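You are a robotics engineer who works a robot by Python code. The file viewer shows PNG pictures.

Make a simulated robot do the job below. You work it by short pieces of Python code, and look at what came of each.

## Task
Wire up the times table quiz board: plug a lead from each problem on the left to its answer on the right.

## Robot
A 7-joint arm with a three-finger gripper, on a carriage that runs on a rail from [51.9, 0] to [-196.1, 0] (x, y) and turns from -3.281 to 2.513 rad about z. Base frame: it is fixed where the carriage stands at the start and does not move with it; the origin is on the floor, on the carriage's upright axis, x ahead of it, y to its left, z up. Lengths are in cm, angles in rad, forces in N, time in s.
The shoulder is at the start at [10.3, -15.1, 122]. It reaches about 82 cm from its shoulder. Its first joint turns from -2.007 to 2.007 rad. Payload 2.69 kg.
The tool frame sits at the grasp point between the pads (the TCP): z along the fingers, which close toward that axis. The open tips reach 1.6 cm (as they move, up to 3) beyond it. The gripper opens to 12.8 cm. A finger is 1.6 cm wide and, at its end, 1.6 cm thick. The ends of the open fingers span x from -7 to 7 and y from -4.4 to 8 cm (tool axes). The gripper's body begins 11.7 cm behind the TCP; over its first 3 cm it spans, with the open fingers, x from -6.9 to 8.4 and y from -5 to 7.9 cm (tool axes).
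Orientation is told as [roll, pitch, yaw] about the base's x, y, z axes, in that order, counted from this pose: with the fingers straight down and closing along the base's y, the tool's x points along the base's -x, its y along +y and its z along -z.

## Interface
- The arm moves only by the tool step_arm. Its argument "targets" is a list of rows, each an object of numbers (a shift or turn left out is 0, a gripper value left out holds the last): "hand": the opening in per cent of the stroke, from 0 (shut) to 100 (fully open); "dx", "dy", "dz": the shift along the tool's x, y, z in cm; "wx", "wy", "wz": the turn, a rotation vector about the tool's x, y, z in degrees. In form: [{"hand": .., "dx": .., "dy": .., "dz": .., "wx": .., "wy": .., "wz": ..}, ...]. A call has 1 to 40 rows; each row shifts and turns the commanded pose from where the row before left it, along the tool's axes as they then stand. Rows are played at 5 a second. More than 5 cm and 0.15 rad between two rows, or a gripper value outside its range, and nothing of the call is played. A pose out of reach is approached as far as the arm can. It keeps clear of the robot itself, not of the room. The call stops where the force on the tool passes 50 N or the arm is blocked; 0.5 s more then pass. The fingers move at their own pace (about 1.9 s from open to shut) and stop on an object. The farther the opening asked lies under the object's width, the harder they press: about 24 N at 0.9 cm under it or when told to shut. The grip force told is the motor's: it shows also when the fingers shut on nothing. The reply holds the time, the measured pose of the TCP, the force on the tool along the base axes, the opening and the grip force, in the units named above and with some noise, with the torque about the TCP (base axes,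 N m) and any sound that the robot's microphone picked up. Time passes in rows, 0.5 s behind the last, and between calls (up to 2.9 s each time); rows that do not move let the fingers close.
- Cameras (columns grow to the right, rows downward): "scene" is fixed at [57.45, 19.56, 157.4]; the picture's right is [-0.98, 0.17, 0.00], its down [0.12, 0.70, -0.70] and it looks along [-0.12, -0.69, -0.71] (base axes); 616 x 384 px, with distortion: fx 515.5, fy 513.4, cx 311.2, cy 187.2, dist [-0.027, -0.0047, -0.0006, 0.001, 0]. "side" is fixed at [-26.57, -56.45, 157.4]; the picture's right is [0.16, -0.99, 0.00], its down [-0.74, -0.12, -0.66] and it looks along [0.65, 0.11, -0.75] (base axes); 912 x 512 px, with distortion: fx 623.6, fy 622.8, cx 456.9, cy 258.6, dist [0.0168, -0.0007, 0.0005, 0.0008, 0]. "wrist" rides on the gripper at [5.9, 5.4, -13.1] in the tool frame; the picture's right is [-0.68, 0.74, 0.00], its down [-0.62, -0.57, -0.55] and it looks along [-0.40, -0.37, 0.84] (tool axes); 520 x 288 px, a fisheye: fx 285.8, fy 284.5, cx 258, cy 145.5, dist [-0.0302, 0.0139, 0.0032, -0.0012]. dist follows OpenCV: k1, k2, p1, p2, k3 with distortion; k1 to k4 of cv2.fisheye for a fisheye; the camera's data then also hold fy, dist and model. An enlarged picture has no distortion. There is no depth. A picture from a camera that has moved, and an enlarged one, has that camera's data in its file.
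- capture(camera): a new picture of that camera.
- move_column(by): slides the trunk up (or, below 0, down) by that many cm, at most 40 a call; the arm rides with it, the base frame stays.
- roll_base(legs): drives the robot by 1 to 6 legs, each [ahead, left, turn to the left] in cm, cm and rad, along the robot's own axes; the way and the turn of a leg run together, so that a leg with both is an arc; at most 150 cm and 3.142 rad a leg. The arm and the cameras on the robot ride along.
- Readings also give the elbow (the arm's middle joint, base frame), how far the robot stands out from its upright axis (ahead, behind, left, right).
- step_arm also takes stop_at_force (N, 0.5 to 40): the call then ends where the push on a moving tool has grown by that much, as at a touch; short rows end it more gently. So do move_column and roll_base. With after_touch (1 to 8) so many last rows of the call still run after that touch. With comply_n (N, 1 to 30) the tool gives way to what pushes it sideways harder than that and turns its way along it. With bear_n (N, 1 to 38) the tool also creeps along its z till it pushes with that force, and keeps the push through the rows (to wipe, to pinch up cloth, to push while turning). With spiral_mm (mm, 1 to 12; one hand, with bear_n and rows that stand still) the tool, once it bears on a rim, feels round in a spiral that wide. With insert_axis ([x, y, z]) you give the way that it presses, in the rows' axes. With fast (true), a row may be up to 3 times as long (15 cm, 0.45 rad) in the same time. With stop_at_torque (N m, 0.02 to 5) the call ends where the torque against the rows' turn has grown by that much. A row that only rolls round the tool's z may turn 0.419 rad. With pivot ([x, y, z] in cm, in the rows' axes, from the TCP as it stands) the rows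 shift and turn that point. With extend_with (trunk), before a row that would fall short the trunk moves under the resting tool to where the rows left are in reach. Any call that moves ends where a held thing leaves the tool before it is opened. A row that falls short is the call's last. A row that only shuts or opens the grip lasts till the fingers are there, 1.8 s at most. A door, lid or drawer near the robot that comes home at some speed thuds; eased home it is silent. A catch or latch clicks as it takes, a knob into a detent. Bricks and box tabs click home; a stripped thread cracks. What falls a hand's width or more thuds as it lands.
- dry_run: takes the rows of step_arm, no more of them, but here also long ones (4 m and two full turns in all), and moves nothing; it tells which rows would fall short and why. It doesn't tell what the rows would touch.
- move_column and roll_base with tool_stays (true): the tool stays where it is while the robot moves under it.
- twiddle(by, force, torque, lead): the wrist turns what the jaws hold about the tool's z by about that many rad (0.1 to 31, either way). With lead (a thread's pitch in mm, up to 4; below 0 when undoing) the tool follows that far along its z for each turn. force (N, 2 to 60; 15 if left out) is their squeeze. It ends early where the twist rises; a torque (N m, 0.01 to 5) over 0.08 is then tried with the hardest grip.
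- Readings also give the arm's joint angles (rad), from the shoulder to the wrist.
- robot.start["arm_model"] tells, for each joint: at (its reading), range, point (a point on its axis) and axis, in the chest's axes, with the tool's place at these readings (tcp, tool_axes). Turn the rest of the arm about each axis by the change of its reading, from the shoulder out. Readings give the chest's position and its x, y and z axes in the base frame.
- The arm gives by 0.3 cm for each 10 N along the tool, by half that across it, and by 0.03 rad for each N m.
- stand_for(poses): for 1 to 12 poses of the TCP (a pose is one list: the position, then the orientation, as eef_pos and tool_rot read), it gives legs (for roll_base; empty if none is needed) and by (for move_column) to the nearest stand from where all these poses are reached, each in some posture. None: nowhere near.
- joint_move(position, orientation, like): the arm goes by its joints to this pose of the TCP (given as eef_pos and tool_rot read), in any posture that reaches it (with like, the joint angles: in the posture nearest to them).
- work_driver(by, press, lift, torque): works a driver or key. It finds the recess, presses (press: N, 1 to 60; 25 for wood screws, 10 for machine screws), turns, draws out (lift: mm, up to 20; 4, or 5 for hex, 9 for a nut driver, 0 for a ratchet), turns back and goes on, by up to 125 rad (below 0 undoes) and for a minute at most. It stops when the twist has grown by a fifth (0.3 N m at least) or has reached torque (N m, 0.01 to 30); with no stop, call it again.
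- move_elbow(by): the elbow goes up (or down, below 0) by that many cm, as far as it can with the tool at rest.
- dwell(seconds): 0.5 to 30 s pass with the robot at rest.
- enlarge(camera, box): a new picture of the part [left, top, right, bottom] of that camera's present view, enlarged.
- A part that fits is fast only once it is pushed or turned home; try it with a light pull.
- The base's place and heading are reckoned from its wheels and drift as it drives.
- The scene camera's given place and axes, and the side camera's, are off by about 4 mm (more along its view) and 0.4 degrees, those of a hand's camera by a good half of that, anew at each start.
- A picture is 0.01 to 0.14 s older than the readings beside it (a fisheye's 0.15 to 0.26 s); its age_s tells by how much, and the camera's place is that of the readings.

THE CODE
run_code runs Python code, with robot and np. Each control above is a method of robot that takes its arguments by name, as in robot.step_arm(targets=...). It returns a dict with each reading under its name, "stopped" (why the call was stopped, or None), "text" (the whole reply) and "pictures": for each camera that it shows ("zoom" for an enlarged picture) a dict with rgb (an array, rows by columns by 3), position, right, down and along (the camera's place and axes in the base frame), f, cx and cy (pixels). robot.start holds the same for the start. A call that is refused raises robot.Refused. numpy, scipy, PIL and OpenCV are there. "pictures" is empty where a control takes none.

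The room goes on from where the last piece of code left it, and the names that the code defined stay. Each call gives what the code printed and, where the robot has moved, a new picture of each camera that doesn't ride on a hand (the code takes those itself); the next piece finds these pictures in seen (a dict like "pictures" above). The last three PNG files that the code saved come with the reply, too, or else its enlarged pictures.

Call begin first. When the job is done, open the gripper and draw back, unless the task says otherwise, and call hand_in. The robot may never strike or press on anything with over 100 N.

Request:
begin()

```text
The code runs in /workdir/runs/start0.
time: 0.0
eef_pos: [21.31, -44.03, 108.58]
tool_rot: [0.0, 0.0, 0.0]
wrist_force: [0.2, 0.6, 0.0]
moment: [-0.03, 0.0, 0.01]
gripper_width: 12.8
finger_force: 0.0
joint angles: [1.292, -0.084, 0.298, 2.049, -0.244, 0.927, -1.454]
elbow: [14.3, -26.07, 150.37]
trunk travel left (down, up): [-85.7, 13.3]
robot x, y, heading: [-0.05, -0.33, -0.001]
stands out: [72.9, 217.1, 23.7, 49.3]
chest position: [-0.02, -0.0, 123.94]
chest axes: [[1.0, 0.0, 0.0], [0.0, 1.0, 0.0], [0.0, 0.0, 1.0]]
at 0 s; pictures: scene, side
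```

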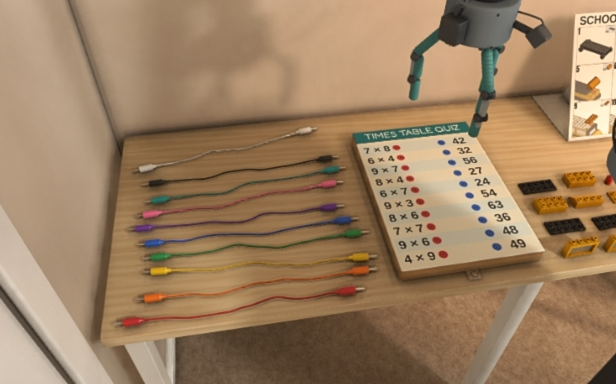

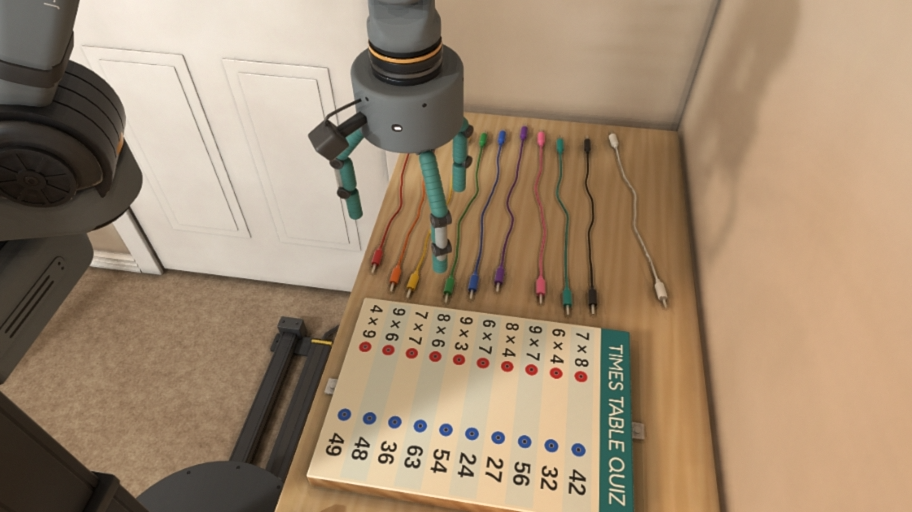

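```python
import time, json
for k,v in robot.start.items():
    if k!='pictures': print(k, ':', v)
for k,p in robot.start['pictures'].items():
    print(k, {a:b for a,b in p.items() if a!='rgb'})
from PIL import Image
r=robot.enlarge(camera='side', box=[300,280,660,512])
print(r['text']); print({a:b for a,b in r['pictures']['zoom'].items() if a!='rgb'}, r['pictures']['zoom']['rgb'].shape)
r=robot.enlarge(camera='side', box=[350,110,700,330])
r=robot.enlarge(camera='scene', box=[90,110,400,340])
```

```text
stopped : None
text : time: 0.0
eef_pos: [21.31, -44.03, 108.58]
tool_rot: [0.0, 0.0, 0.0]
wrist_force: [0.2, 0.6, 0.0]
moment: [-0.03, 0.0, 0.01]
gripper_width: 12.8
finger_force: 0.0
joint angles: [1.292, -0.084, 0.298, 2.049, -0.244, 0.927, -1.454]
elbow: [14.3, -26.07, 150.37]
trunk travel left (down, up): [-85.7, 13.3]
robot x, y, heading: [-0.05, -0.33, -0.001]
stands out: [72.9, 217.1, 23.7, 49.3]
chest position: [-0.02, -0.0, 123.94]
chest axes: [[1.0, 0.0, 0.0], [0.0, 1.0, 0.0], [0.0, 0.0, 1.0]]
time : 0.0
eef_pos : [21.31, -44.03, 108.58]
tool_rot : [0.0, 0.0, 0.0]
wrist_force : [0.2, 0.6, 0.0]
moment : [-0.03, 0.0, 0.01]
gripper_width : 12.8
finger_force : 0.0
joint angles : [1.292, -0.084, 0.298, 2.049, -0.244, 0.927, -1.454]
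elbow : [14.3, -26.07, 150.37]
trunk travel left (down, up) : [-85.7, 13.3]
robot x, y, heading : [-0.05, -0.33, -0.001]
stands out : [72.9, 217.1, 23.7, 49.3]
chest position : [-0.02, -0.0, 123.94]
chest axes : [[1.0, 0.0, 0.0], [0.0, 1.0, 0.0], [0.0, 0.0, 1.0]]
arm_model : {'at': [1.29154, -0.08325, 0.29775, 2.04849, -0.24504, 0.92729, -1.45334], 'range': [[-1.95477, 1.95477], [-2.35619, 2.35619], [-0.31416, 2.70526], [0.03491, 2.56563], [-2.86234, 2.86234], [-2.86234, 2.86234], [-3.00197, 3.00197]], 'point': [[6.0, 0.0, -10.0], [10.33, -15.09, -2.0], [10.33, -15.09, 0.0], [14.5, -26.11, 26.43], [17.26, -33.39, 23.71], [21.28, -43.97, 12.62], [21.28, -43.97, 5.62]], 'axis': [[0.0, 0.0, -1.0], [0.0, 0.0, -1.0], [0.935, 0.3545, 0.0], [0.935, 0.3545, 0.0], [0.2532, -0.6677, -0.7], [0.86, 0.1014, -0.5002], [0.0, -0.0001, -1.0]], 'slides': [False, False, False, False, False, False, False], 'tcp': [21.28, -43.97, -15.38], 'tool_axes': [[-1.0, 0.0, 0.0], [0.0, 1.0, -0.0001], [0.0, -0.0001, -1.0]]}
scene {'position': array([ 57.45,  19.56, 157.4 ]), 'right': array([-0.9848,  0.1738,  0.    ]), 'down': array([ 0.1241,  0.7032, -0.7001]), 'along': array([-0.1217, -0.6894, -0.7141]), 'f': 515.5, 'cx': 311.2, 'cy': 187.2, 'fy': 513.4, 'dist': array([-0.027 , -0.0047, -0.0006,  0.001 ,  0.    ]), 'model': 'radial', 'age_s': 0.066}
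wrist {'position': array([ 15.31, -38.6 , 121.76]), 'right': array([ 6.758e-01,  7.371e-01, -1.000e-04]), 'down': array([ 0.6167, -0.5655,  0.5476]), 'along': array([ 0.4036, -0.3702, -0.8368]), 'f': 285.8, 'cx': 258.0, 'cy': 145.5, 'fy': 284.5, 'dist': array([-0.0302,  0.0139,  0.0032, -0.0012]), 'model': 'fisheye', 'age_s': 0.183}
side {'position': array([-26.57, -56.45, 157.4 ]), 'right': array([ 0.1596, -0.9872,  0.    ]), 'down': array([-0.7428, -0.1201, -0.6586]), 'along': array([ 0.6502,  0.1051, -0.7525]), 'f': 623.6, 'cx': 456.9, 'cy': 258.6, 'fy': 622.8, 'dist': array([ 0.0168, -0.0007,  0.0005,  0.0008,  0.    ]), 'model': 'radial', 'age_s': 0.072}
2.22 times; it has an f, cx and cy of its own
{'position': array([-26.57, -56.45, 157.4 ]), 'right': array([ 0.1596, -0.9872,  0.    ]), 'down': array([-0.7428, -0.1201, -0.6586]), 'along': array([ 0.6502,  0.1051, -0.7525]), 'f': 1383.9, 'cx': 405.2, 'cy': -47.5, 'age_s': 0.072} (514, 912, 3)
at 0 s; pictures: 002_zoom.png, 003_zoom.png, 004_zoom.png
```

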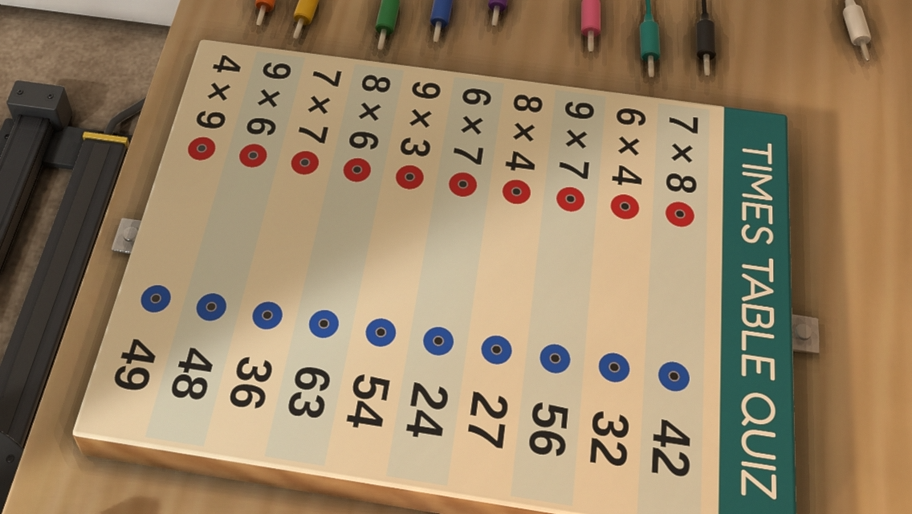

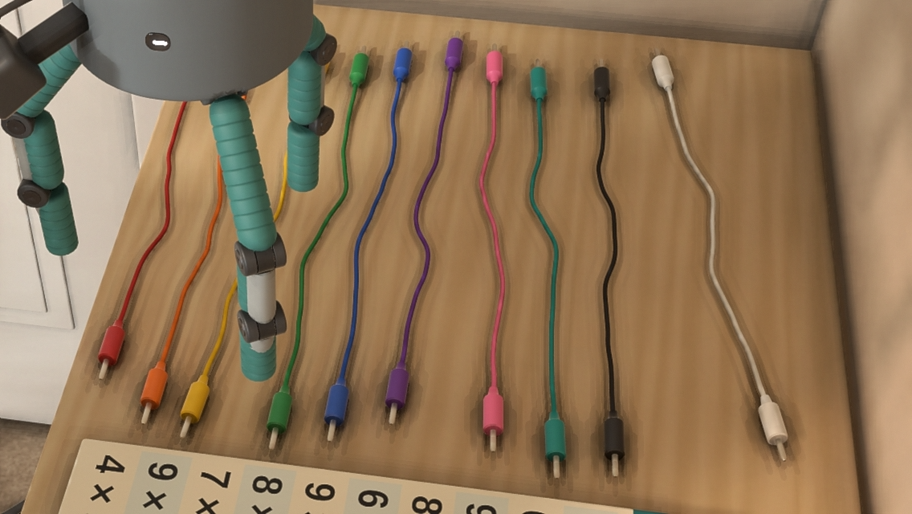

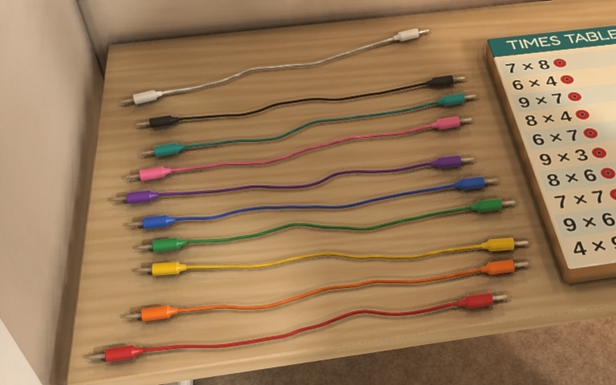

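```python
src = r'''
import numpy as np, cv2, time
from PIL import Image, ImageDraw
from scipy.spatial.transform import Rotation as Rot
np.set_printoptions(precision=3, suppress=True, linewidth=160)
R0 = np.array([[-1.,0,0],[0,1,0],[0,0,-1]])
def rpy2R(rpy): return Rot.from_euler('xyz', rpy).as_matrix() @ R0
def R2rpy(R): return Rot.from_matrix(R @ R0.T).as_euler('xyz')
def unit(v):
    v=np.asarray(v,float); return v/np.linalg.norm(v)
def camR(p):
    M=np.array([p['right'],p['down'],p['along']],float).T
    u,s,vt=np.linalg.svd(M); return u@vt
def camK(p): return np.array([[p['f'],0,p['cx']],[0,p.get('fy',p['f']),p['cy']],[0,0,1.]])
def ray(p,uv):
    uv=np.array(uv,float).reshape(-1,1,2); K=camK(p); m=p.get('model')
    if m=='fisheye': n=cv2.fisheye.undistortPoints(uv,K,np.array(p['dist'],float))
    elif m=='radial': n=cv2.undistortPoints(uv,K,np.array(p['dist'],float))
    else: n=cv2.undistortPoints(uv,K,np.zeros(5))
    n=n.reshape(-1,2); d=np.c_[n,np.ones(len(n))]@camR(p).T
    d/=np.linalg.norm(d,axis=1)[:,None]
    return d[0] if len(d)==1 else d
def proj(p,X):
    X=np.array(X,float).reshape(-1,3); Xc=(X-np.array(p['position']))@camR(p); K=camK(p); m=p.get('model')
    if m=='fisheye': uv,_=cv2.fisheye.projectPoints(Xc.reshape(-1,1,3),np.zeros(3),np.zeros(3),K,np.array(p['dist'],float))
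    elif m=='radial': uv,_=cv2.projectPoints(Xc,np.zeros(3),np.zeros(3),K,np.array(p['dist'],float))
    else: uv,_=cv2.projectPoints(Xc,np.zeros(3),np.zeros(3),K,np.zeros(5))
    uv=uv.reshape(-1,2)
    return uv[0] if len(uv)==1 else uv
def onz(p,uv,z):
    d=np.atleast_2d(ray(p,uv)); o=np.array(p['position']); t=(z-o[2])/d[:,2]; X=o+d*t[:,None]
    return X[0] if len(X)==1 else X
def tri(obs):
    A=np.zeros((3,3));b=np.zeros(3);L=[]
    for p,uv in obs:
        d=ray(p,uv);o=np.array(p['position']);M=np.eye(3)-np.outer(d,d);A+=M;b+=M@o;L.append((M,o))
    X=np.linalg.solve(A,b); return X,[float(np.linalg.norm(M@(X-o))) for M,o in L]
def save(rgb,name,s=1):
    im=Image.fromarray(np.ascontiguousarray(rgb).astype(np.uint8))
    if s!=1: im=im.resize((int(im.width*s),int(im.height*s)),Image.BICUBIC)
    im.save(name)
'''
open('lib0.py','w').write(src); exec(src)
P0=robot.start['pictures']
sc,sd=P0['scene'],P0['side']
for n,a,b in [('L0',(396,147),(581,376.5)),('L9',(443,254),(365,347)),('R0',(442,143),(578,450)),('R9',(497,246),(344.5,414.5)),('redplug',(347,291),(377,257)),('white',(304,131),(660,292)),('white far',(147,168),(613,142))]:
    print(n,tri([(sc,a),(sd,b)]))
save(P0['wrist']['rgb'],'w.png',2)
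```

```text
L0 (array([ 22.238, -66.621,  78.178]), [0.13146006455523399, 0.1314600645552354])
L9 (array([ 22.26 , -34.684,  78.299]), [0.10358026991278824, 0.10358026991279307])
R0 (array([ 11.026, -66.512,  77.909]), [0.2225579272786722, 0.2225579272786734])
R9 (array([ 11.173, -34.716,  78.201]), [0.1434452162359378, 0.1434452162359248])
redplug (array([ 41.8  , -31.306,  76.087]), [0.04497049097783344, 0.04497049097784947])
white (array([ 41.953, -79.329,  75.646]), [0.21141057100338412, 0.21141057100339214])
white far (array([ 79.816, -71.619,  76.37 ]), [0.23754097189455864, 0.23754097189458032])
at 0 s; pictures: w.png
```

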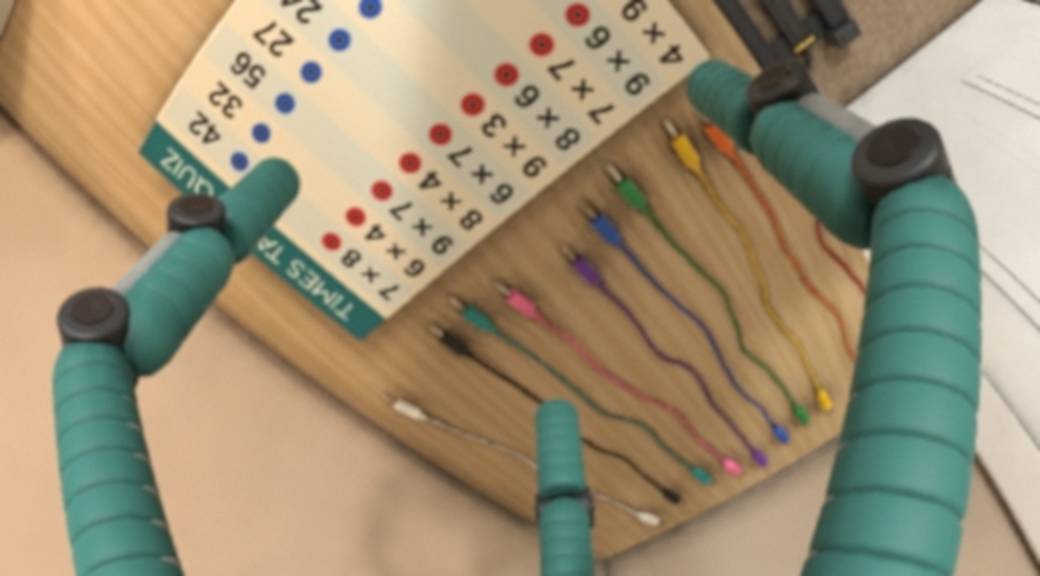

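```python
pics={}
r=robot.step_arm(targets=[{'hand':15}]+[{}]*3)
print(r['text']); print(r['pictures'].keys())
z1=robot.enlarge(camera='side', box=[310,110,510,330])['pictures']['zoom']
z2=robot.enlarge(camera='scene', box=[390,0,550,170])['pictures']['zoom']
w=robot.capture(camera='wrist')['pictures']['wrist']
pics['g15']=(r,z1,z2,w)
save(z1['rgb'],'a.png'); save(z2['rgb'],'b.png'); save(w['rgb'],'w.png',2)
```

```text
time: 2.1
eef_pos: [21.3, -44.05, 108.6]
tool_rot: [0.0, 0.0, 0.0]
wrist_force: [-0.6, 0.2, -0.3]
mean force: [-0.01, -0.16, -0.03]
moment: [-0.01, 0.02, -0.01]
gripper_width: 1.87
finger_force: 0.0
joint angles: [1.292, -0.084, 0.298, 2.049, -0.246, 0.927, -1.454]
elbow: [14.3, -26.07, 150.37]
joints allow a turn about the tool's z of: [4.712, -1.745]
trunk travel left (down, up): [-85.7, 13.3]
robot x, y, heading: [-0.05, -0.33, -0.001]
stands out: [72.9, 217.1, 23.7, 49.3]
chest position: [-0.02, -0.0, 123.94]
chest axes: [[1.0, 0.0, 0.0], [0.0, 1.0, 0.0], [0.0, 0.0, 1.0]]
dict_keys([])
at 2 s; pictures: scene, side, a.png, b.png, w.png
```

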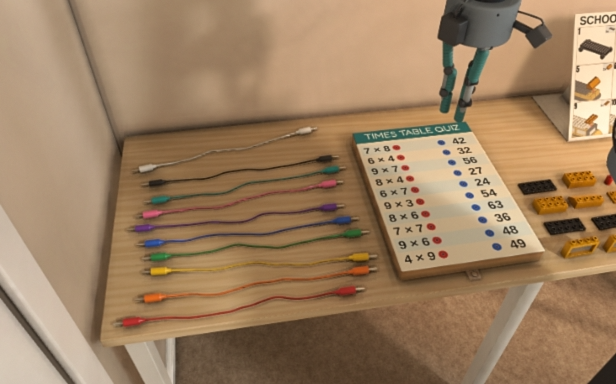

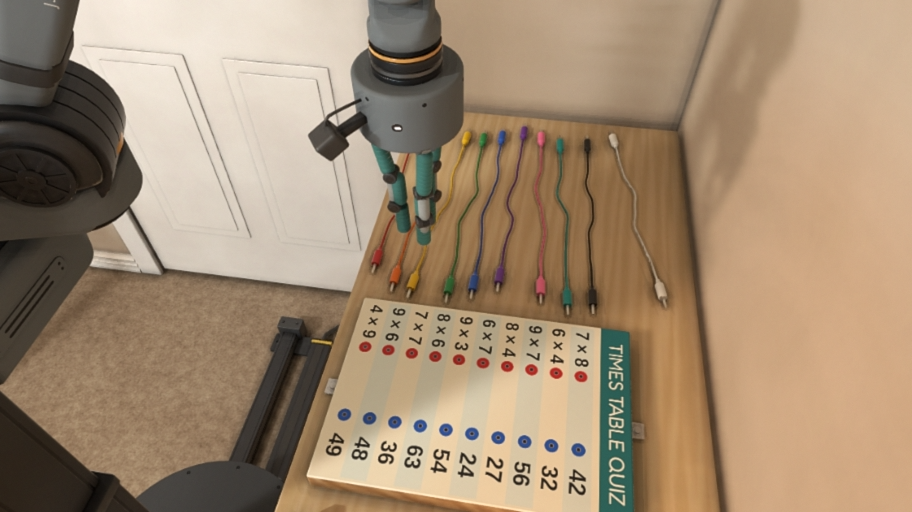

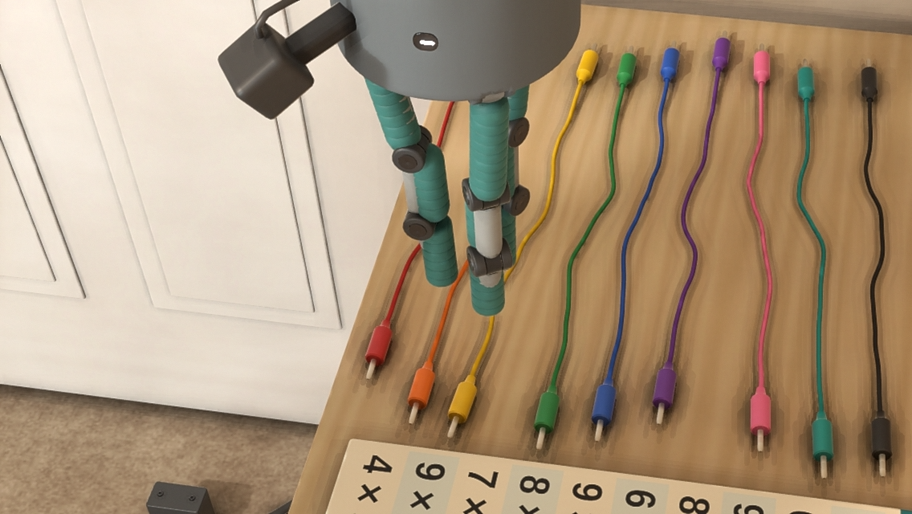

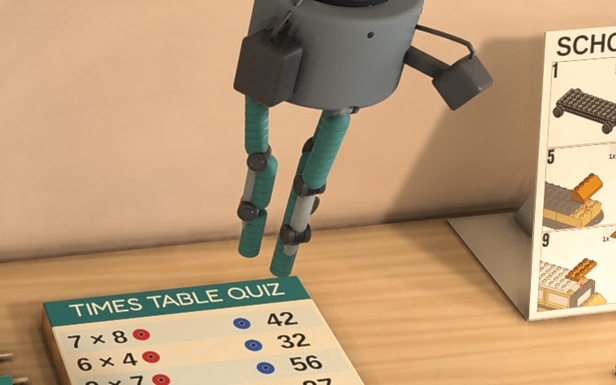

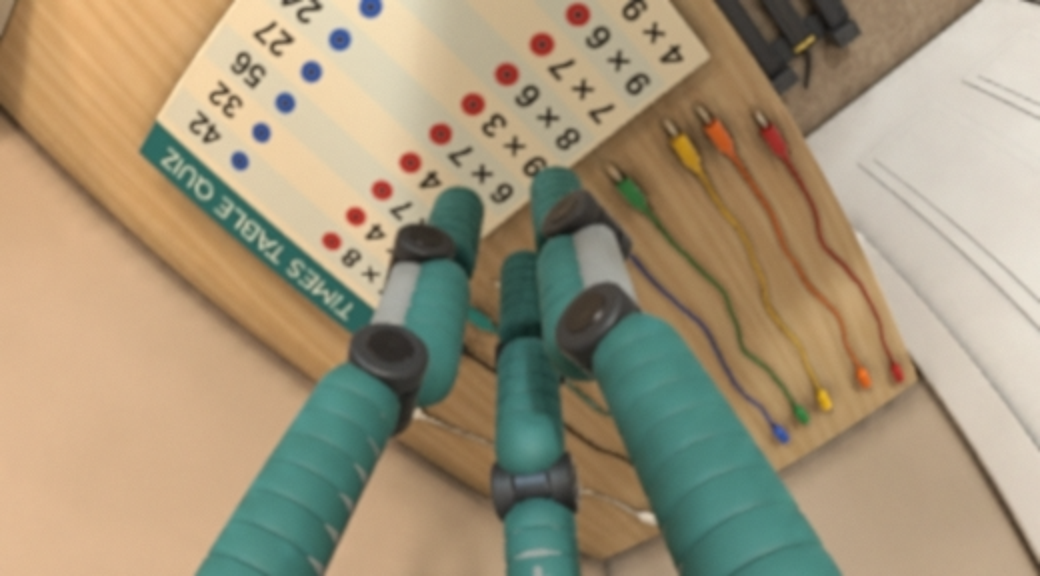

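```python
def zoom(cam,c,k=6):
    W,H={'side':(912,512),'scene':(616,384),'wrist':(520,288)}[cam]
    w,h=W/k,H/k
    l=min(max(c[0]-w/2,0),W-w); t=min(max(c[1]-h/2,0),H-h)
    r=robot.enlarge(camera=cam,box=[l,t,l+w,t+h])
    return r['pictures']['zoom']
za=zoom('side',(560,325)); zb=zoom('scene',(350,275)); zc=zoom('wrist',(258,110),4)
for z in (za,zb,zc): print({a:b for a,b in z.items() if a!='rgb'}, z['rgb'].shape)
save(za['rgb'],'a.png'); save(zb['rgb'],'b.png',1.5); save(zc['rgb'],'w.png',2)
```

```text
{'position': array([-26.57, -56.45, 157.4 ]), 'right': array([ 0.16 , -0.987,  0.   ]), 'down': array([-0.743, -0.12 , -0.659]), 'along': array([ 0.65 ,  0.105, -0.752]), 'f': 3746.9, 'cx': -162.3, 'cy': -142.1, 'age_s': 0.082} (514, 912, 3)
{'position': array([ 57.45,  19.56, 157.4 ]), 'right': array([-0.985,  0.174,  0.   ]), 'down': array([ 0.124,  0.703, -0.7  ]), 'along': array([-0.122, -0.689, -0.714]), 'f': 3076.7, 'cx': 76.1, 'cy': -334.7, 'age_s': 0.076} (385, 616, 3)
{'position': array([ 15.3 , -38.61, 121.77]), 'right': array([ 0.675,  0.737, -0.   ]), 'down': array([ 0.617, -0.565,  0.548]), 'along': array([ 0.404, -0.37 , -0.837]), 'f': 1094.5, 'cx': 259.8, 'cy': 402.4, 'age_s': 0.192} (520, 520, 3)
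at 2 s; pictures: a.png, b.png, w.png
```

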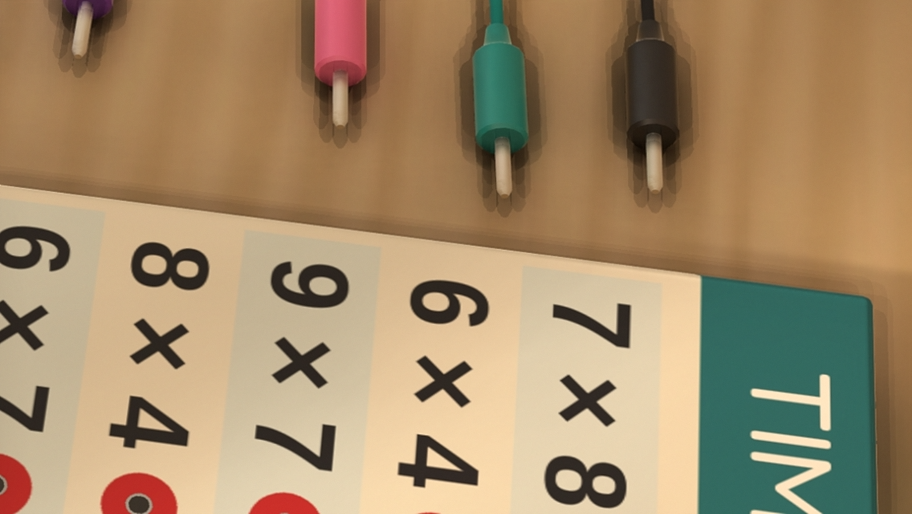

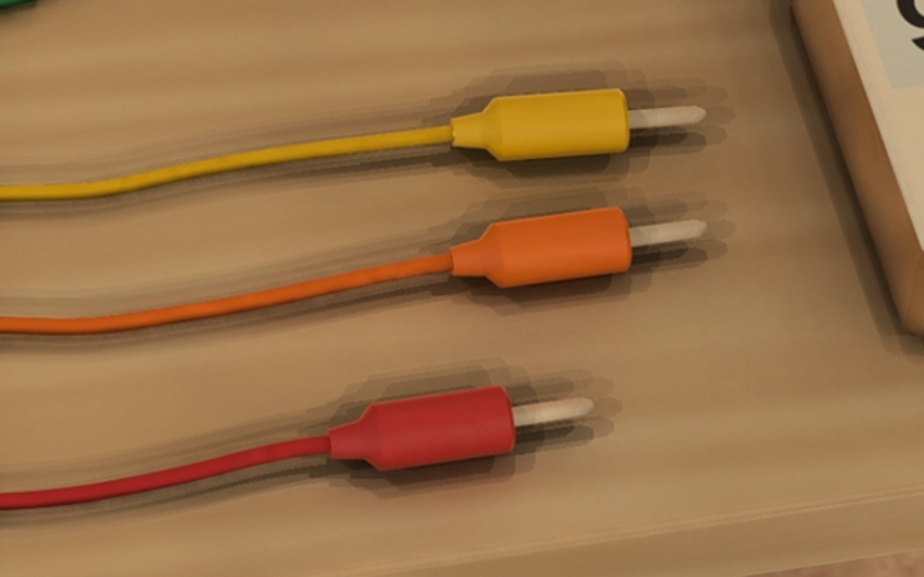

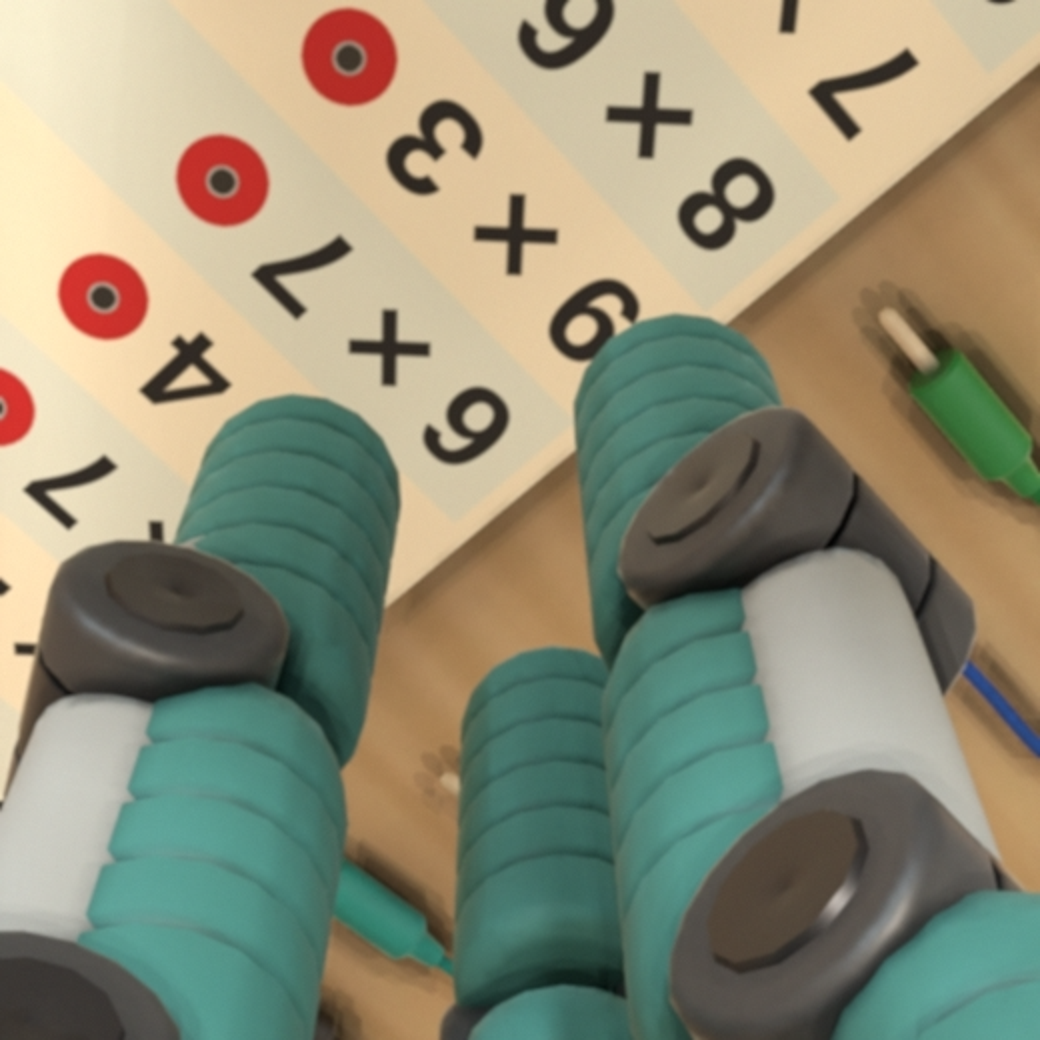

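```python
src = r'''
SZ={'side':(912,512),'scene':(616,384),'wrist':(520,288)}
def zoom(cam,c,k=6):
    W,H=SZ[cam]
    w,h=W/k,H/k
    if cam=='wrist': h=w=min(w,H)
    l=min(max(c[0]-w/2,0),W-w); t=min(max(c[1]-h/2,0),H-h)
    r=robot.enlarge(camera=cam,box=[float(l),float(t),float(l+w),float(t+h)])
    z=r['pictures']['zoom']; z['cam']=cam
    return z
def ringmask(rgb,col):
    f=rgb.astype(np.float32); R,G,B=f[...,0],f[...,1],f[...,2]
    if col=='L': return (R-G)/(R+G+1)>0.36
    return (B-R)/(B+R+1)>0.08
def find_ring(p,X,col,rad=1.0,tol=0.8):
    # ring centre near the projection of X, by an ellipse on its outer edge
    c=proj(p,X); d=np.linalg.norm(np.array(X)-p['position']); rp=p['f']*rad/d
    H,W=p['rgb'].shape[:2]
    if not(rp*1.2<c[0]<W-rp*1.2 and rp*1.2<c[1]<H-rp*1.2): return None
    m=ringmask(cv2.GaussianBlur(p['rgb'],(0,0),0.8),col).astype(np.uint8)
    cs,_=cv2.findContours(m,cv2.RETR_EXTERNAL,cv2.CHAIN_APPROX_NONE)
    best=None
    for k in cs:
        if len(k)<12: continue
        q=k.reshape(-1,2)
        if q[:,0].min()<1 or q[:,1].min()<1 or q[:,0].max()>W-2 or q[:,1].max()>H-2: continue
        e=cv2.fitEllipse(k); a=max(e[1])/2; b=min(e[1])/2
        if not(0.75*rp<a<1.45*rp): continue
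        if abs(cv2.contourArea(k)/(np.pi*a*b)-1)>0.03: continue
        dd=np.linalg.norm(np.array(e[0])-c)
        if dd<tol*rp*1.5 and (best is None or dd<best[0]): best=(dd,np.array(e[0]),k)
    if best is None: return None
    # perspective-true centre: fit a circle in the board's plane
    Q=onz(p,best[2].reshape(-1,2).astype(float),X[2])[:,:2]
    A=np.c_[2*Q,np.ones(len(Q))]; s=np.linalg.lstsq(A,(Q**2).sum(1),rcond=None)[0]
    rr=np.sqrt(s[2]+s[0]**2+s[1]**2); res=np.linalg.norm(Q-s[:2],axis=1)-rr
    if res.std()>0.035: return None
    return proj(p,[s[0],s[1],X[2]]),rr
def meta(p): return {k:v for k,v in p.items() if k!='rgb'}
'''
open('lib1.py','w').write(src); exec(src)
S0={}
for i in range(10):
    S0['L%d'%i]=np.array([22.25,-66.62+i*3.549,78.2]); S0['R%d'%i]=np.array([11.1,-66.55+i*3.54,78.1])
OBS=[]
for cam,p in (('side',sd),('scene',sc)):
    for n in ['L1','L4','L6','L8','R1','R4','R6','R8']:
        z=zoom(cam,proj(p,S0[n]))
        for m,X in S0.items():
            f=find_ring(z,X,m[0])
            if f is not None: OBS.append(dict(cam=cam,p=meta(z),name=m,uv=f[0],r=f[1]))
for m in S0:
    o=[(q['p'],q['uv']) for q in OBS if q['name']==m]
    cams=[q['cam'][1] for q in OBS if q['name']==m]
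    X,res=tri(o); print(m,X,np.round(res,2),cams, np.round([q['r'] for q in OBS if q['name']==m],2))
save(z['rgb'],'a.png')
```

```text
L0 [ 22.222 -66.571  78.112] [0.19 0.19] ['i', 'c'] [0.9  0.85]
R0 [ 11.103 -66.587  77.881] [0.18 0.09 0.09] ['i', 'c', 'c'] [0.92 0.87 0.87]
L1 [ 22.234 -63.009  78.129] [0.16 0.16] ['i', 'c'] [0.9  0.85]
R1 [ 11.124 -63.028  77.898] [0.14 0.07 0.07] ['i', 'c', 'c'] [0.91 0.86 0.86]
L2 [ 22.222 -59.441  78.139] [0.16 0.15 0.1  0.11 0.1 ] ['i', 'i', 'c', 'c', 'c'] [0.89 0.89 0.85 0.84 0.85]
R2 [ 11.154 -59.494  77.937] [0.08 0.08 0.08 0.09] ['i', 'i', 'c', 'c'] [0.91 0.91 0.87 0.87]
L3 [ 22.236 -55.899  78.156] [0.12 0.12 0.08 0.08 0.08] ['i', 'i', 'c', 'c', 'c'] [0.9  0.9  0.86 0.86 0.85]
R3 [ 11.156 -55.933  77.955] [0.06 0.06 0.05 0.03 0.04] ['i', 'i', 'c', 'c', 'c'] [0.91 0.91 0.87 0.87 0.87]
L4 [ 22.25  -52.358  78.188] [0.07 0.07 0.07 0.07] ['i', 'i', 'c', 'c'] [0.9  0.9  0.86 0.86]
R4 [ 11.177 -52.382  77.976] [0.02 0.02 0.02 0.01] ['i', 'i', 'c', 'c'] [0.92 0.92 0.88 0.88]
L5 [ 22.253 -48.802  78.2  ] [0.05 0.05 0.03 0.04 0.04] ['i', 'i', 'c', 'c', 'c'] [0.9  0.9  0.86 0.86 0.86]
R5 [ 11.186 -48.824  78.   ] [0.01 0.02 0.01 0.01 0.02] ['i', 'i', 'c', 'c', 'c'] [0.91 0.91 0.88 0.88 0.88]
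L6 [ 22.265 -45.273  78.227] [0.01 0.01 0.01 0.02 0.02] ['i', 'i', 'i', 'c', 'c'] [0.89 0.89 0.89 0.86 0.85]
R6 [ 11.194 -45.283  78.019] [0.04 0.05 0.04 0.03 0.05 0.04] ['i', 'i', 'i', 'c', 'c', 'c'] [0.92 0.92 0.92 0.88 0.88 0.88]
L7 [ 22.274 -41.739  78.242] [0.02 0.02 0.01 0.01 0.02] ['i', 'i', 'c', 'c', 'c'] [0.9  0.9  0.86 0.86 0.86]
R7 [ 11.202 -41.746  78.043] [0.08 0.07 0.08 0.07] ['i', 'i', 'c', 'c'] [0.91 0.91 0.87 0.88]
L8 [ 22.268 -38.184  78.256] [0.03 0.03 0.06] ['i', 'i', 'c'] [0.9  0.9  0.86]
R8 [ 11.21  -38.198  78.064] [0.11 0.1  0.11 0.1 ] ['i', 'i', 'c', 'c'] [0.91 0.92 0.88 0.88]
L9 [ 22.282 -34.657  78.279] [0.07 0.07] ['i', 'c'] [0.9  0.87]
R9 [ 11.214 -34.655  78.087] [0.13 0.13] ['i', 'c'] [0.91 0.87]
at 2 s; pictures: a.png
```

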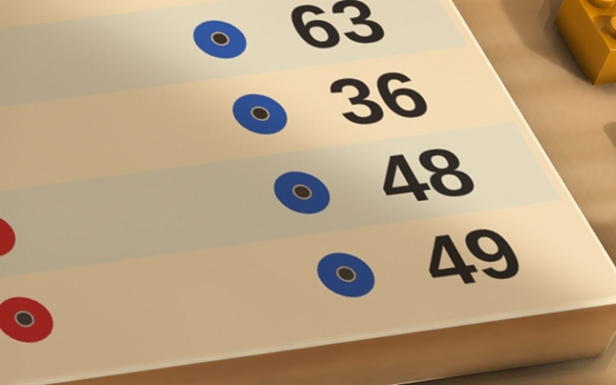

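```python
src = r'''
AM=robot.start['arm_model']
_at=np.array(AM['at']); QR=np.array(AM['range']); _pt=np.array(AM['point']); _ax=np.array([unit(a) for a in AM['axis']])
_tcp=np.array(AM['tcp']); _ta=np.array(AM['tool_axes']).T
def fk(q,full=False):
    R=np.eye(3); t=np.zeros(3); P=[];A=[]
    for i in range(7):
        P.append(R@_pt[i]+t); A.append(R@_ax[i])
        Ri=Rot.from_rotvec(_ax[i]*(q[i]-_at[i])).as_matrix()
        t=t+R@(_pt[i]-Ri@_pt[i]); R=R@Ri
    p=R@_tcp+t; Rt=R@_ta
    return (p,Rt,np.array(P),np.array(A)) if full else (p,Rt)
def Rz(a): return Rot.from_euler('z',a).as_matrix()
def ik(pos,R,chest,head,q0,it=80,wq=0.0,qref=None):
    Rc=Rz(head); pt=Rc.T@(np.array(pos)-np.array(chest)); Rt=Rc.T@R; q=np.array(q0,float)
    for k in range(it):
        p,Rr,P,A=fk(q,True)
        e=np.r_[(pt-p)/30,Rot.from_matrix(Rt@Rr.T).as_rotvec()]
        if np.linalg.norm(e)<1e-4: break
        J=np.r_[np.cross(A,p-P).T/30,A.T]
        free=np.ones(7,bool)
        for _ in range(3):
            Jf=J*free; dq=Jf.T@np.linalg.solve(Jf@Jf.T+1e-3*np.eye(6),e)
            hit=((q<=QR[:,0]+0.031)&(dq<0))|((q>=QR[:,1]-0.031)&(dq>0))
            if not (hit&free).any(): break
            free&=~hit
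        m=np.abs(dq).max()
        if m>0.3: dq*=0.3/m
        q=np.clip(q+dq,QR[:,0]+0.03,QR[:,1]-0.03)
    return q,np.linalg.norm(e)
def armpts(q,chest,head):
    p,R,P,A=fk(q,True); return P@Rz(head).T+np.array(chest)
ST={'r':None}
def upd(r):
    if 'eef_pos' in r: ST['r']=r
    return r
def pose():
    r=ST['r']; return np.array(r['eef_pos'],float),rpy2R(r['tool_rot'])
def brief(r=None):
    r=r or ST['r']
    print('t',r['time'],'pos',r['eef_pos'],'rot',r['tool_rot'],'F',r.get('mean force',r['wrist_force']),'w',r['gripper_width'],'g',r['finger_force'],'stop',r['stopped'])
    for l in r['text'].split('\n'):
        k=l.split(':')[0]
        if k not in ('time','eef_pos','tool_rot','wrist_force','mean force','moment','gripper_width','finger_force','joint angles','elbow',"joints allow a turn about the tool's z of",'trunk travel left (down, up)','robot x, y, heading','stands out','chest position','chest axes') and l.strip(): print('   >',l)
def rows_between(p0,Ra,p1,Rb,step=3.0,ang=0.12,n=None):
    rv=Rot.from_matrix(Ra.T@Rb).as_rotvec()
    if n is None: n=int(max(1,np.ceil(np.linalg.norm(p1-p0)/step),np.ceil(np.linalg.norm(rv)/ang)))
    rows=[]; R=Ra.copy(); dR=Rot.from_rotvec(rv/n).as_matrix(); w=np.degrees(rv/n)
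    for i in range(n):
        d=R.T@(p1-p0)/n
        rows.append(dict(dx=float(d[0]),dy=float(d[1]),dz=float(d[2]),wx=float(w[0]),wy=float(w[1]),wz=float(w[2]))); R=R@dR
    return rows
'''
open('lib2.py','w').write(src); exec(src)
upd(r if 'eef_pos' in r else pics['g15'][0]); brief()
print('corner',tri([(sc,(124,137)),(sd,(679,131))]))
for uv in [(103,345),(300,317),(540,281),(520,97),(300,117)]: print(uv,onz(sc,uv,75.3))
for uv in [(352,135),(463,122),(557,256),(401,272)]: print('board',uv,onz(sc,uv,78.1))
for uv in [(568,141),(533,96),(537,187),(580,180),(580,248)]: print('other',uv,onz(sc,uv,75.3))
near={'white':(304,131),'black':(325,159),'teal':(331,170),'pink':(329,184),'purple':(329,207),'blue':(342,220),'green':(352,234),'yellow':(360,258),'orange':(360,271),'red':(347,291)}
far={'white':(147,168),'black':(156,184),'teal':(160,200),'pink':(150,214),'purple':(143,229),'blue':(152,243),'green':(158,257),'yellow':(158,271),'orange':(152,298),'red':(131,322)}
for k in near: print(k,onz(sc,near[k],76.0),onz(sc,far[k],76.0))
q=np.array(ST['r']['joint angles']); print(armpts(q,[0,0,123.94],0)); print(armpts(np.zeros(7),[0,0,0],0),fk(np.zeros(7),True)[3],fk(np.zeros(7)))
```

```text
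t 2.1 pos [21.3, -44.05, 108.6] rot [0.0, 0.0, 0.0] F [-0.01, -0.16, -0.03] w 1.87 g 0.0 stop None
corner (array([ 86.367, -85.301,  75.608]), [0.48135364697713445, 0.4813536469771036])
(103, 345) [ 85.508 -28.237  75.3  ]
(300, 317) [ 51.12  -27.871  75.3  ]
(540, 281) [  5.014 -27.442  75.3  ]
(520, 97) [-18.178 -83.69   75.3  ]
(300, 117) [ 41.883 -85.253  75.3  ]
board (352, 135) [ 31.27  -72.602  78.1  ]
board (463, 122) [  3.151 -72.754  78.1  ]
board (557, 256) [  0.844 -30.569  78.1  ]
board (401, 272) [ 31.374 -32.303  78.1  ]
other (568, 141) [-21.559 -64.447  75.3  ]
other (533, 96) [-21.905 -83.523  75.3  ]
other (537, 187) [ -6.36  -50.957  75.3  ]
other (580, 180) [-17.169 -51.318  75.3  ]
other (580, 248) [ -6.757 -33.357  75.3  ]
white [ 41.934 -78.621  76.   ] [ 79.76  -71.719  76.   ]
black [ 38.792 -67.595  76.   ] [ 77.526 -66.031  76.   ]
teal [ 38.16  -63.687  76.   ] [ 76.5   -60.874  76.   ]
pink [ 39.505 -59.326  76.   ] [ 78.477 -57.102  76.   ]
purple [ 40.875 -52.527  76.   ] [ 79.733 -53.133  76.   ]
blue [ 38.935 -48.461  76.   ] [ 77.759 -49.077  76.   ]
green [ 37.744 -44.429  76.   ] [ 76.464 -45.313  76.   ]
yellow [ 37.587 -38.264  76.   ] [ 76.366 -41.919  76.   ]
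orange [ 38.321 -35.27   76.   ] [ 77.283 -35.976  76.   ]
red [ 41.757 -31.32   76.   ] [ 80.787 -31.56   76.   ]
[[  6.      0.    113.94 ]
 [ 10.323 -15.092 121.94 ]
 [ 10.323 -15.092 123.94 ]
 [ 14.499 -26.117 150.367]
 [ 17.26  -33.394 147.641]
 [ 21.28  -43.965 136.543]
 [ 21.274 -43.964 129.543]]
[[  6.      0.    -10.   ]
 [ 21.699   0.003  -2.   ]
 [ 21.699   0.003   0.   ]
 [ 25.209  -0.005  28.724]
 [ 21.702  -0.005  36.188]
 [ 21.696   0.002  52.033]
 [ 21.697   0.002  59.033]] [[ 0.     0.    -1.   ]
 [ 0.     0.    -1.   ]
 [ 0.     1.     0.   ]
 [ 0.     1.     0.   ]
 [-0.     0.     1.   ]
 [ 0.     0.866  0.5  ]
 [-0.     0.     1.   ]] (array([21.696,  0.005, 80.033]), array([[ 1.,  0., -0.],
       [-0.,  1.,  0.],
       [ 0., -0.,  1.]]))
at 2 s; pictures: none, as the robot has not moved
```

```python
src = r'''
UP=np.array([0,0,1.])
def toolR(p,n,al):
    # p: pin direction, n: the side where the gripper's body and third finger are, al: angle between plug and tool z (deg)
    p=unit(p); n=unit(np.array(n,float)-p*np.dot(n,p)); a=np.radians(al)
    z=np.cos(a)*p-np.sin(a)*n; y=np.sin(a)*p+np.cos(a)*n
    return np.array([np.cross(y,z),y,z]).T
def azv(deg): return np.array([np.cos(np.radians(deg)),np.sin(np.radians(deg)),0.])
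def iks(pos,R,chest,head,nseed=24,seed=0):
    rng=np.random.default_rng(seed); out=[]
    for s in range(nseed):
        q0=QR[:,0]+(QR[:,1]-QR[:,0])*rng.uniform(.15,.85,7)
        q,e=ik(pos,R,chest,head,q0,it=50)
        if e<1e-3: out.append(q)
    return out
def margin(q): return float(np.minimum(q-QR[:,0],QR[:,1]-q).min())
'''
open('lib3.py','w').write(src); exec(src)
poses={'pickN red':([43.5,-31.3,78],toolR([-1,0,0],UP,30)),'pickN black':([41,-67.6,78],toolR([-1,0,0],UP,30)),'pickN white':([44,-78,78],toolR([-1,-.2,0],UP,30)),
'L0 +y':([22,-65,82],toolR(-UP,azv(90),30)),'L9 +y':([22,-33,82],toolR(-UP,azv(90),30)),
'pickF 35':([50,-35,78],toolR([1,0,0],UP,30)),'pickF 67':([50,-67,78],toolR([1,0,0],UP,30)),
'R0 +y':([11,-65,82],toolR(-UP,azv(90),30)),'R9 +y':([11,-33,82],toolR(-UP,azv(90),30)),'R0 -x':([9.5,-66.5,82],toolR(-UP,azv(180),30))}
t0=time.time()
for xb,hd,cz in [(50,-1.57,112),(38,-1.57,112),(25,-1.57,112),(38,-1.57,102)]:
    print('base',xb,hd,cz)
    for k,(p,R) in poses.items():
        s=iks(p,R,[xb,0,cz],hd,10)
        if s:
            q=max(s,key=margin); print('  ',k,len(s),q,round(margin(q),2),armpts(q,[xb,0,cz],hd)[3])
        else: print('  ',k,'none')
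print(time.time()-t0)
```

```text
base 50 -1.57 112
   pickN red 9 [-1.647  1.569  1.329  2.053 -1.97   1.228 -1.633] 0.31 [ 67.916 -33.432 115.471]
   pickN black 9 [-0.219 -0.03   1.696  0.606 -1.526  1.673 -2.899] 0.1 [ 60.371 -48.512 104.941]
   pickN white none
   L0 +y 10 [ 0.113  0.617  0.968  1.699 -1.658 -0.4   -0.357] 0.87 [ 31.161 -40.733 125.388]
   L9 +y 9 [-0.268  1.906  0.851  2.078 -1.806 -0.666 -1.001] 0.45 [ 30.324 -19.548 128.296]
   pickF 35 7 [-0.2    1.31   1.328  1.884  0.166  1.154 -1.923] 0.68 [ 27.417 -34.164 115.499]
   pickF 67 none
   R0 +y 9 [ 0.683  0.043  1.073  1.415 -2.054 -0.48   0.115] 0.81 [ 22.243 -38.317 122.63 ]
   R9 +y 9 [-0.033  1.672  0.972  1.687 -2.065 -0.838 -0.574] 0.68 [ 24.88  -19.942 125.278]
   R0 -x none
base 38 -1.57 112
   pickN red 9 [ 0.453 -1.726  1.393  1.489 -0.719  1.544 -2.102] 0.63 [ 58.782 -28.57  113.625]
   pickN black none
   pickN white none
   L0 +y 9 [ 1.025 -0.954  0.921  1.839 -0.203 -0.168 -1.347] 0.73 [ 22.83  -39.097 126.578]
   L9 +y 5 [-0.744  2.261  0.798  2.336 -1.373 -0.607 -1.402] 0.1 [ 25.661 -18.794 129.534]
   pickF 35 7 [-0.456  1.367  1.34   2.142  0.594  0.928 -2.107] 0.42 [ 22.223 -37.737 115.145]
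   pickF 67 7 [ 0.211 -0.016  1.614  0.81   0.625  1.549 -1.292] 0.77 [ 29.216 -49.36  107.247]
   R0 +y 10 [ 0.08   0.64   0.961  1.72  -1.616 -0.393 -0.397] 0.85 [ 19.898 -40.854 125.575]
   R9 +y 9 [-0.311  1.943  0.846  2.096 -1.785 -0.659 -1.025] 0.41 [ 19.034 -19.486 128.405]
   R0 -x none
base 25 -1.57 112
   pickN red 8 [-0.655 -0.545  1.36   1.641 -0.742  1.395 -2.023] 0.93 [ 61.451 -28.867 114.582]
   pickN black none
   pickN white none
   L0 +y 10 [ 1.211 -1.498  1.006  1.595 -1.369  0.17  -0.039] 0.74 [ 17.731 -36.608 124.421]
   L9 +y none
   pickF 35 7 [ 1.362 -1.921  1.327  1.895  1.809  1.285 -2.006] 0.44 [ 24.893 -33.62  115.515]
   pickF 67 7 [-0.036  0.033  1.561  0.952  0.861  1.361 -1.256] 0.92 [ 25.689 -50.446 108.781]
   R0 +y 9 [ 1.014 -0.995  0.917  1.851 -0.018 -0.174 -1.482] 0.71 [ 11.21  -39.238 126.676]
   R9 +y 5 [-0.808  2.295  0.792  2.39  -1.259 -0.613 -1.494] 0.06 [ 13.546 -18.777 129.682]
   R0 -x 7 [ 0.454  0.     1.426  0.57  -2.154 -1.695 -0.078] 0.54 [  5.442 -46.112 112.676]
base 38 -1.57 102
   pickN red 9 [ 0.476 -1.748  1.078  1.695 -0.77   1.68  -2.187] 0.61 [ 56.602 -27.886 112.484]
   pickN black none
   pickN white none
   L0 +y 9 [ 1.151 -1.107  0.691  1.756  0.076  0.2   -1.783] 0.8 [ 22.757 -33.397 121.907]
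   L9 +y 4 [-0.627  2.187  0.396  2.413 -1.894 -0.706 -0.781] 0.15 [ 32.908 -18.867 127.145]
   pickF 35 7 [ 1.598 -1.714  0.974  2.152  1.339  1.229 -1.892] 0.36 [ 25.3   -31.14  115.248]
   pickF 67 9 [ 0.165  0.045  1.27   1.149  0.607  1.563 -1.298] 1.11 [ 29.505 -49.338 107.152]
   R0 +y 8 [ 0.101  0.613  0.697  1.742 -2.134 -0.508  0.228] 0.73 [ 22.607 -37.59  121.774]
   R9 +y 4 [-0.38   1.999  0.553  2.058 -2.086 -0.867 -0.503] 0.36 [ 25.785 -19.705 124.594]
   R0 -x none
5.06549596786499
at 2 s; pictures: none, as the robot has not moved
```

```python
src = r'''
def step(rows,**kw):
    r=None
    for i in range(0,len(rows),40):
        r=upd(robot.step_arm(targets=rows[i:i+40],**kw))
        if r['stopped']: break
    return r
def perr(p1,R1):
    p,R=pose(); return float(np.linalg.norm(p-p1)),float(np.linalg.norm(Rot.from_matrix(R.T@R1).as_rotvec()))
def goto(p1,R1=None,step_=3.0,ang=0.12,hand=None,settle=1,check=True,**kw):
    p0,Ra=pose(); p1=np.array(p1,float); R1=Ra if R1 is None else R1
    rows=rows_between(p0,Ra,p1,R1,step_,ang)
    if hand is not None: rows[0]['hand']=float(hand)
    r=step(rows+[{}]*settle,**kw)
    e=perr(p1,R1)
    if check and (r['stopped'] or e[0]>0.6 or e[1]>0.05):
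        brief(); raise RuntimeError('goto off by %.2f cm %.3f rad'%e)
    return r
def dry(p1,R1=None):
    p0,Ra=pose(); R1=Ra if R1 is None else R1
    return robot.dry_run(targets=rows_between(p0,Ra,np.array(p1,float),R1,4.9,0.149)[:40])
def wcap():
    w=robot.capture(camera='wrist')['pictures']['wrist']; w['cam']='wrist'; return w
'''
open('lib4.py','w').write(src); exec(src)
WOBS=[]; wviews=[]
def wrist_rings(S,tag,names=None,k=3.2):
    w=wcap(); p,R=pose(); done=set(); n=0
    for m in (names or list(S)):
        if m in done: continue
        c=proj(w,S[m])
        if not(25<c[0]<495 and 20<c[1]<268): continue
        z=zoom('wrist',c,k)
        done.add(m)
        for m2,X in S.items():
            f=find_ring(z,X,m2[0])
            if f is not None:
                WOBS.append(dict(cam='wrist',p=meta(z),name=m2,uv=f[0],r=f[1],tag=tag,tp=p,tR=R)); done.add(m2); n+=1
    return w,n
print(dry([16,-50,96],rpy2R([0,0,0]))['text'])
goto([16,-50,96],rpy2R([0,0,0]),hand=100,settle=6); brief()
w,n=wrist_rings(S0,'a'); print(n); save(w['rgb'],'w.png',2)
for o in WOBS: print(o['name'],onz(o['p'],o['uv'],78.1),round(o['r'],3))
```

```text
every row is in reach
t 4.4 pos [16.01, -49.9, 95.9] rot [0.0, 0.002, 0.002] F [-0.05, -0.24, -0.4] w 12.81 g 0.1 stop None
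24
L0 [ 21.544 -66.731  78.1  ] 0.851
L1 [ 21.553 -63.108  78.1  ] 0.857
L2 [ 21.567 -59.494  78.1  ] 0.856
L3 [ 21.579 -55.878  78.1  ] 0.869
L0 [ 21.547 -66.74   78.1  ] 0.832
R2 [ 10.163 -59.493  78.1  ] 0.902
R3 [ 10.167 -55.869  78.1  ] 0.901
R4 [ 10.175 -52.235  78.1  ] 0.92
L0 [ 21.547 -66.732  78.1  ] 0.835
L1 [ 21.554 -63.105  78.1  ] 0.839
R2 [ 10.165 -59.487  78.1  ] 0.904
R3 [ 10.17  -55.865  78.1  ] 0.903
R4 [ 10.174 -52.231  78.1  ] 0.921
L1 [ 21.565 -63.122  78.1  ] 0.861
L2 [ 21.57  -59.501  78.1  ] 0.859
L3 [ 21.586 -55.878  78.1  ] 0.872
L4 [ 21.599 -52.241  78.1  ] 0.875
R4 [ 10.174 -52.234  78.1  ] 0.929
L5 [ 21.605 -48.604  78.1  ] 0.883
L6 [ 21.614 -44.97   78.1  ] 0.879
L4 [ 21.591 -52.244  78.1  ] 0.863
L5 [ 21.598 -48.603  78.1  ] 0.869
L6 [ 21.611 -44.976  78.1  ] 0.866
L8 [ 21.633 -37.693  78.1  ] 0.881
at 4 s; pictures: scene, side, w.png
```

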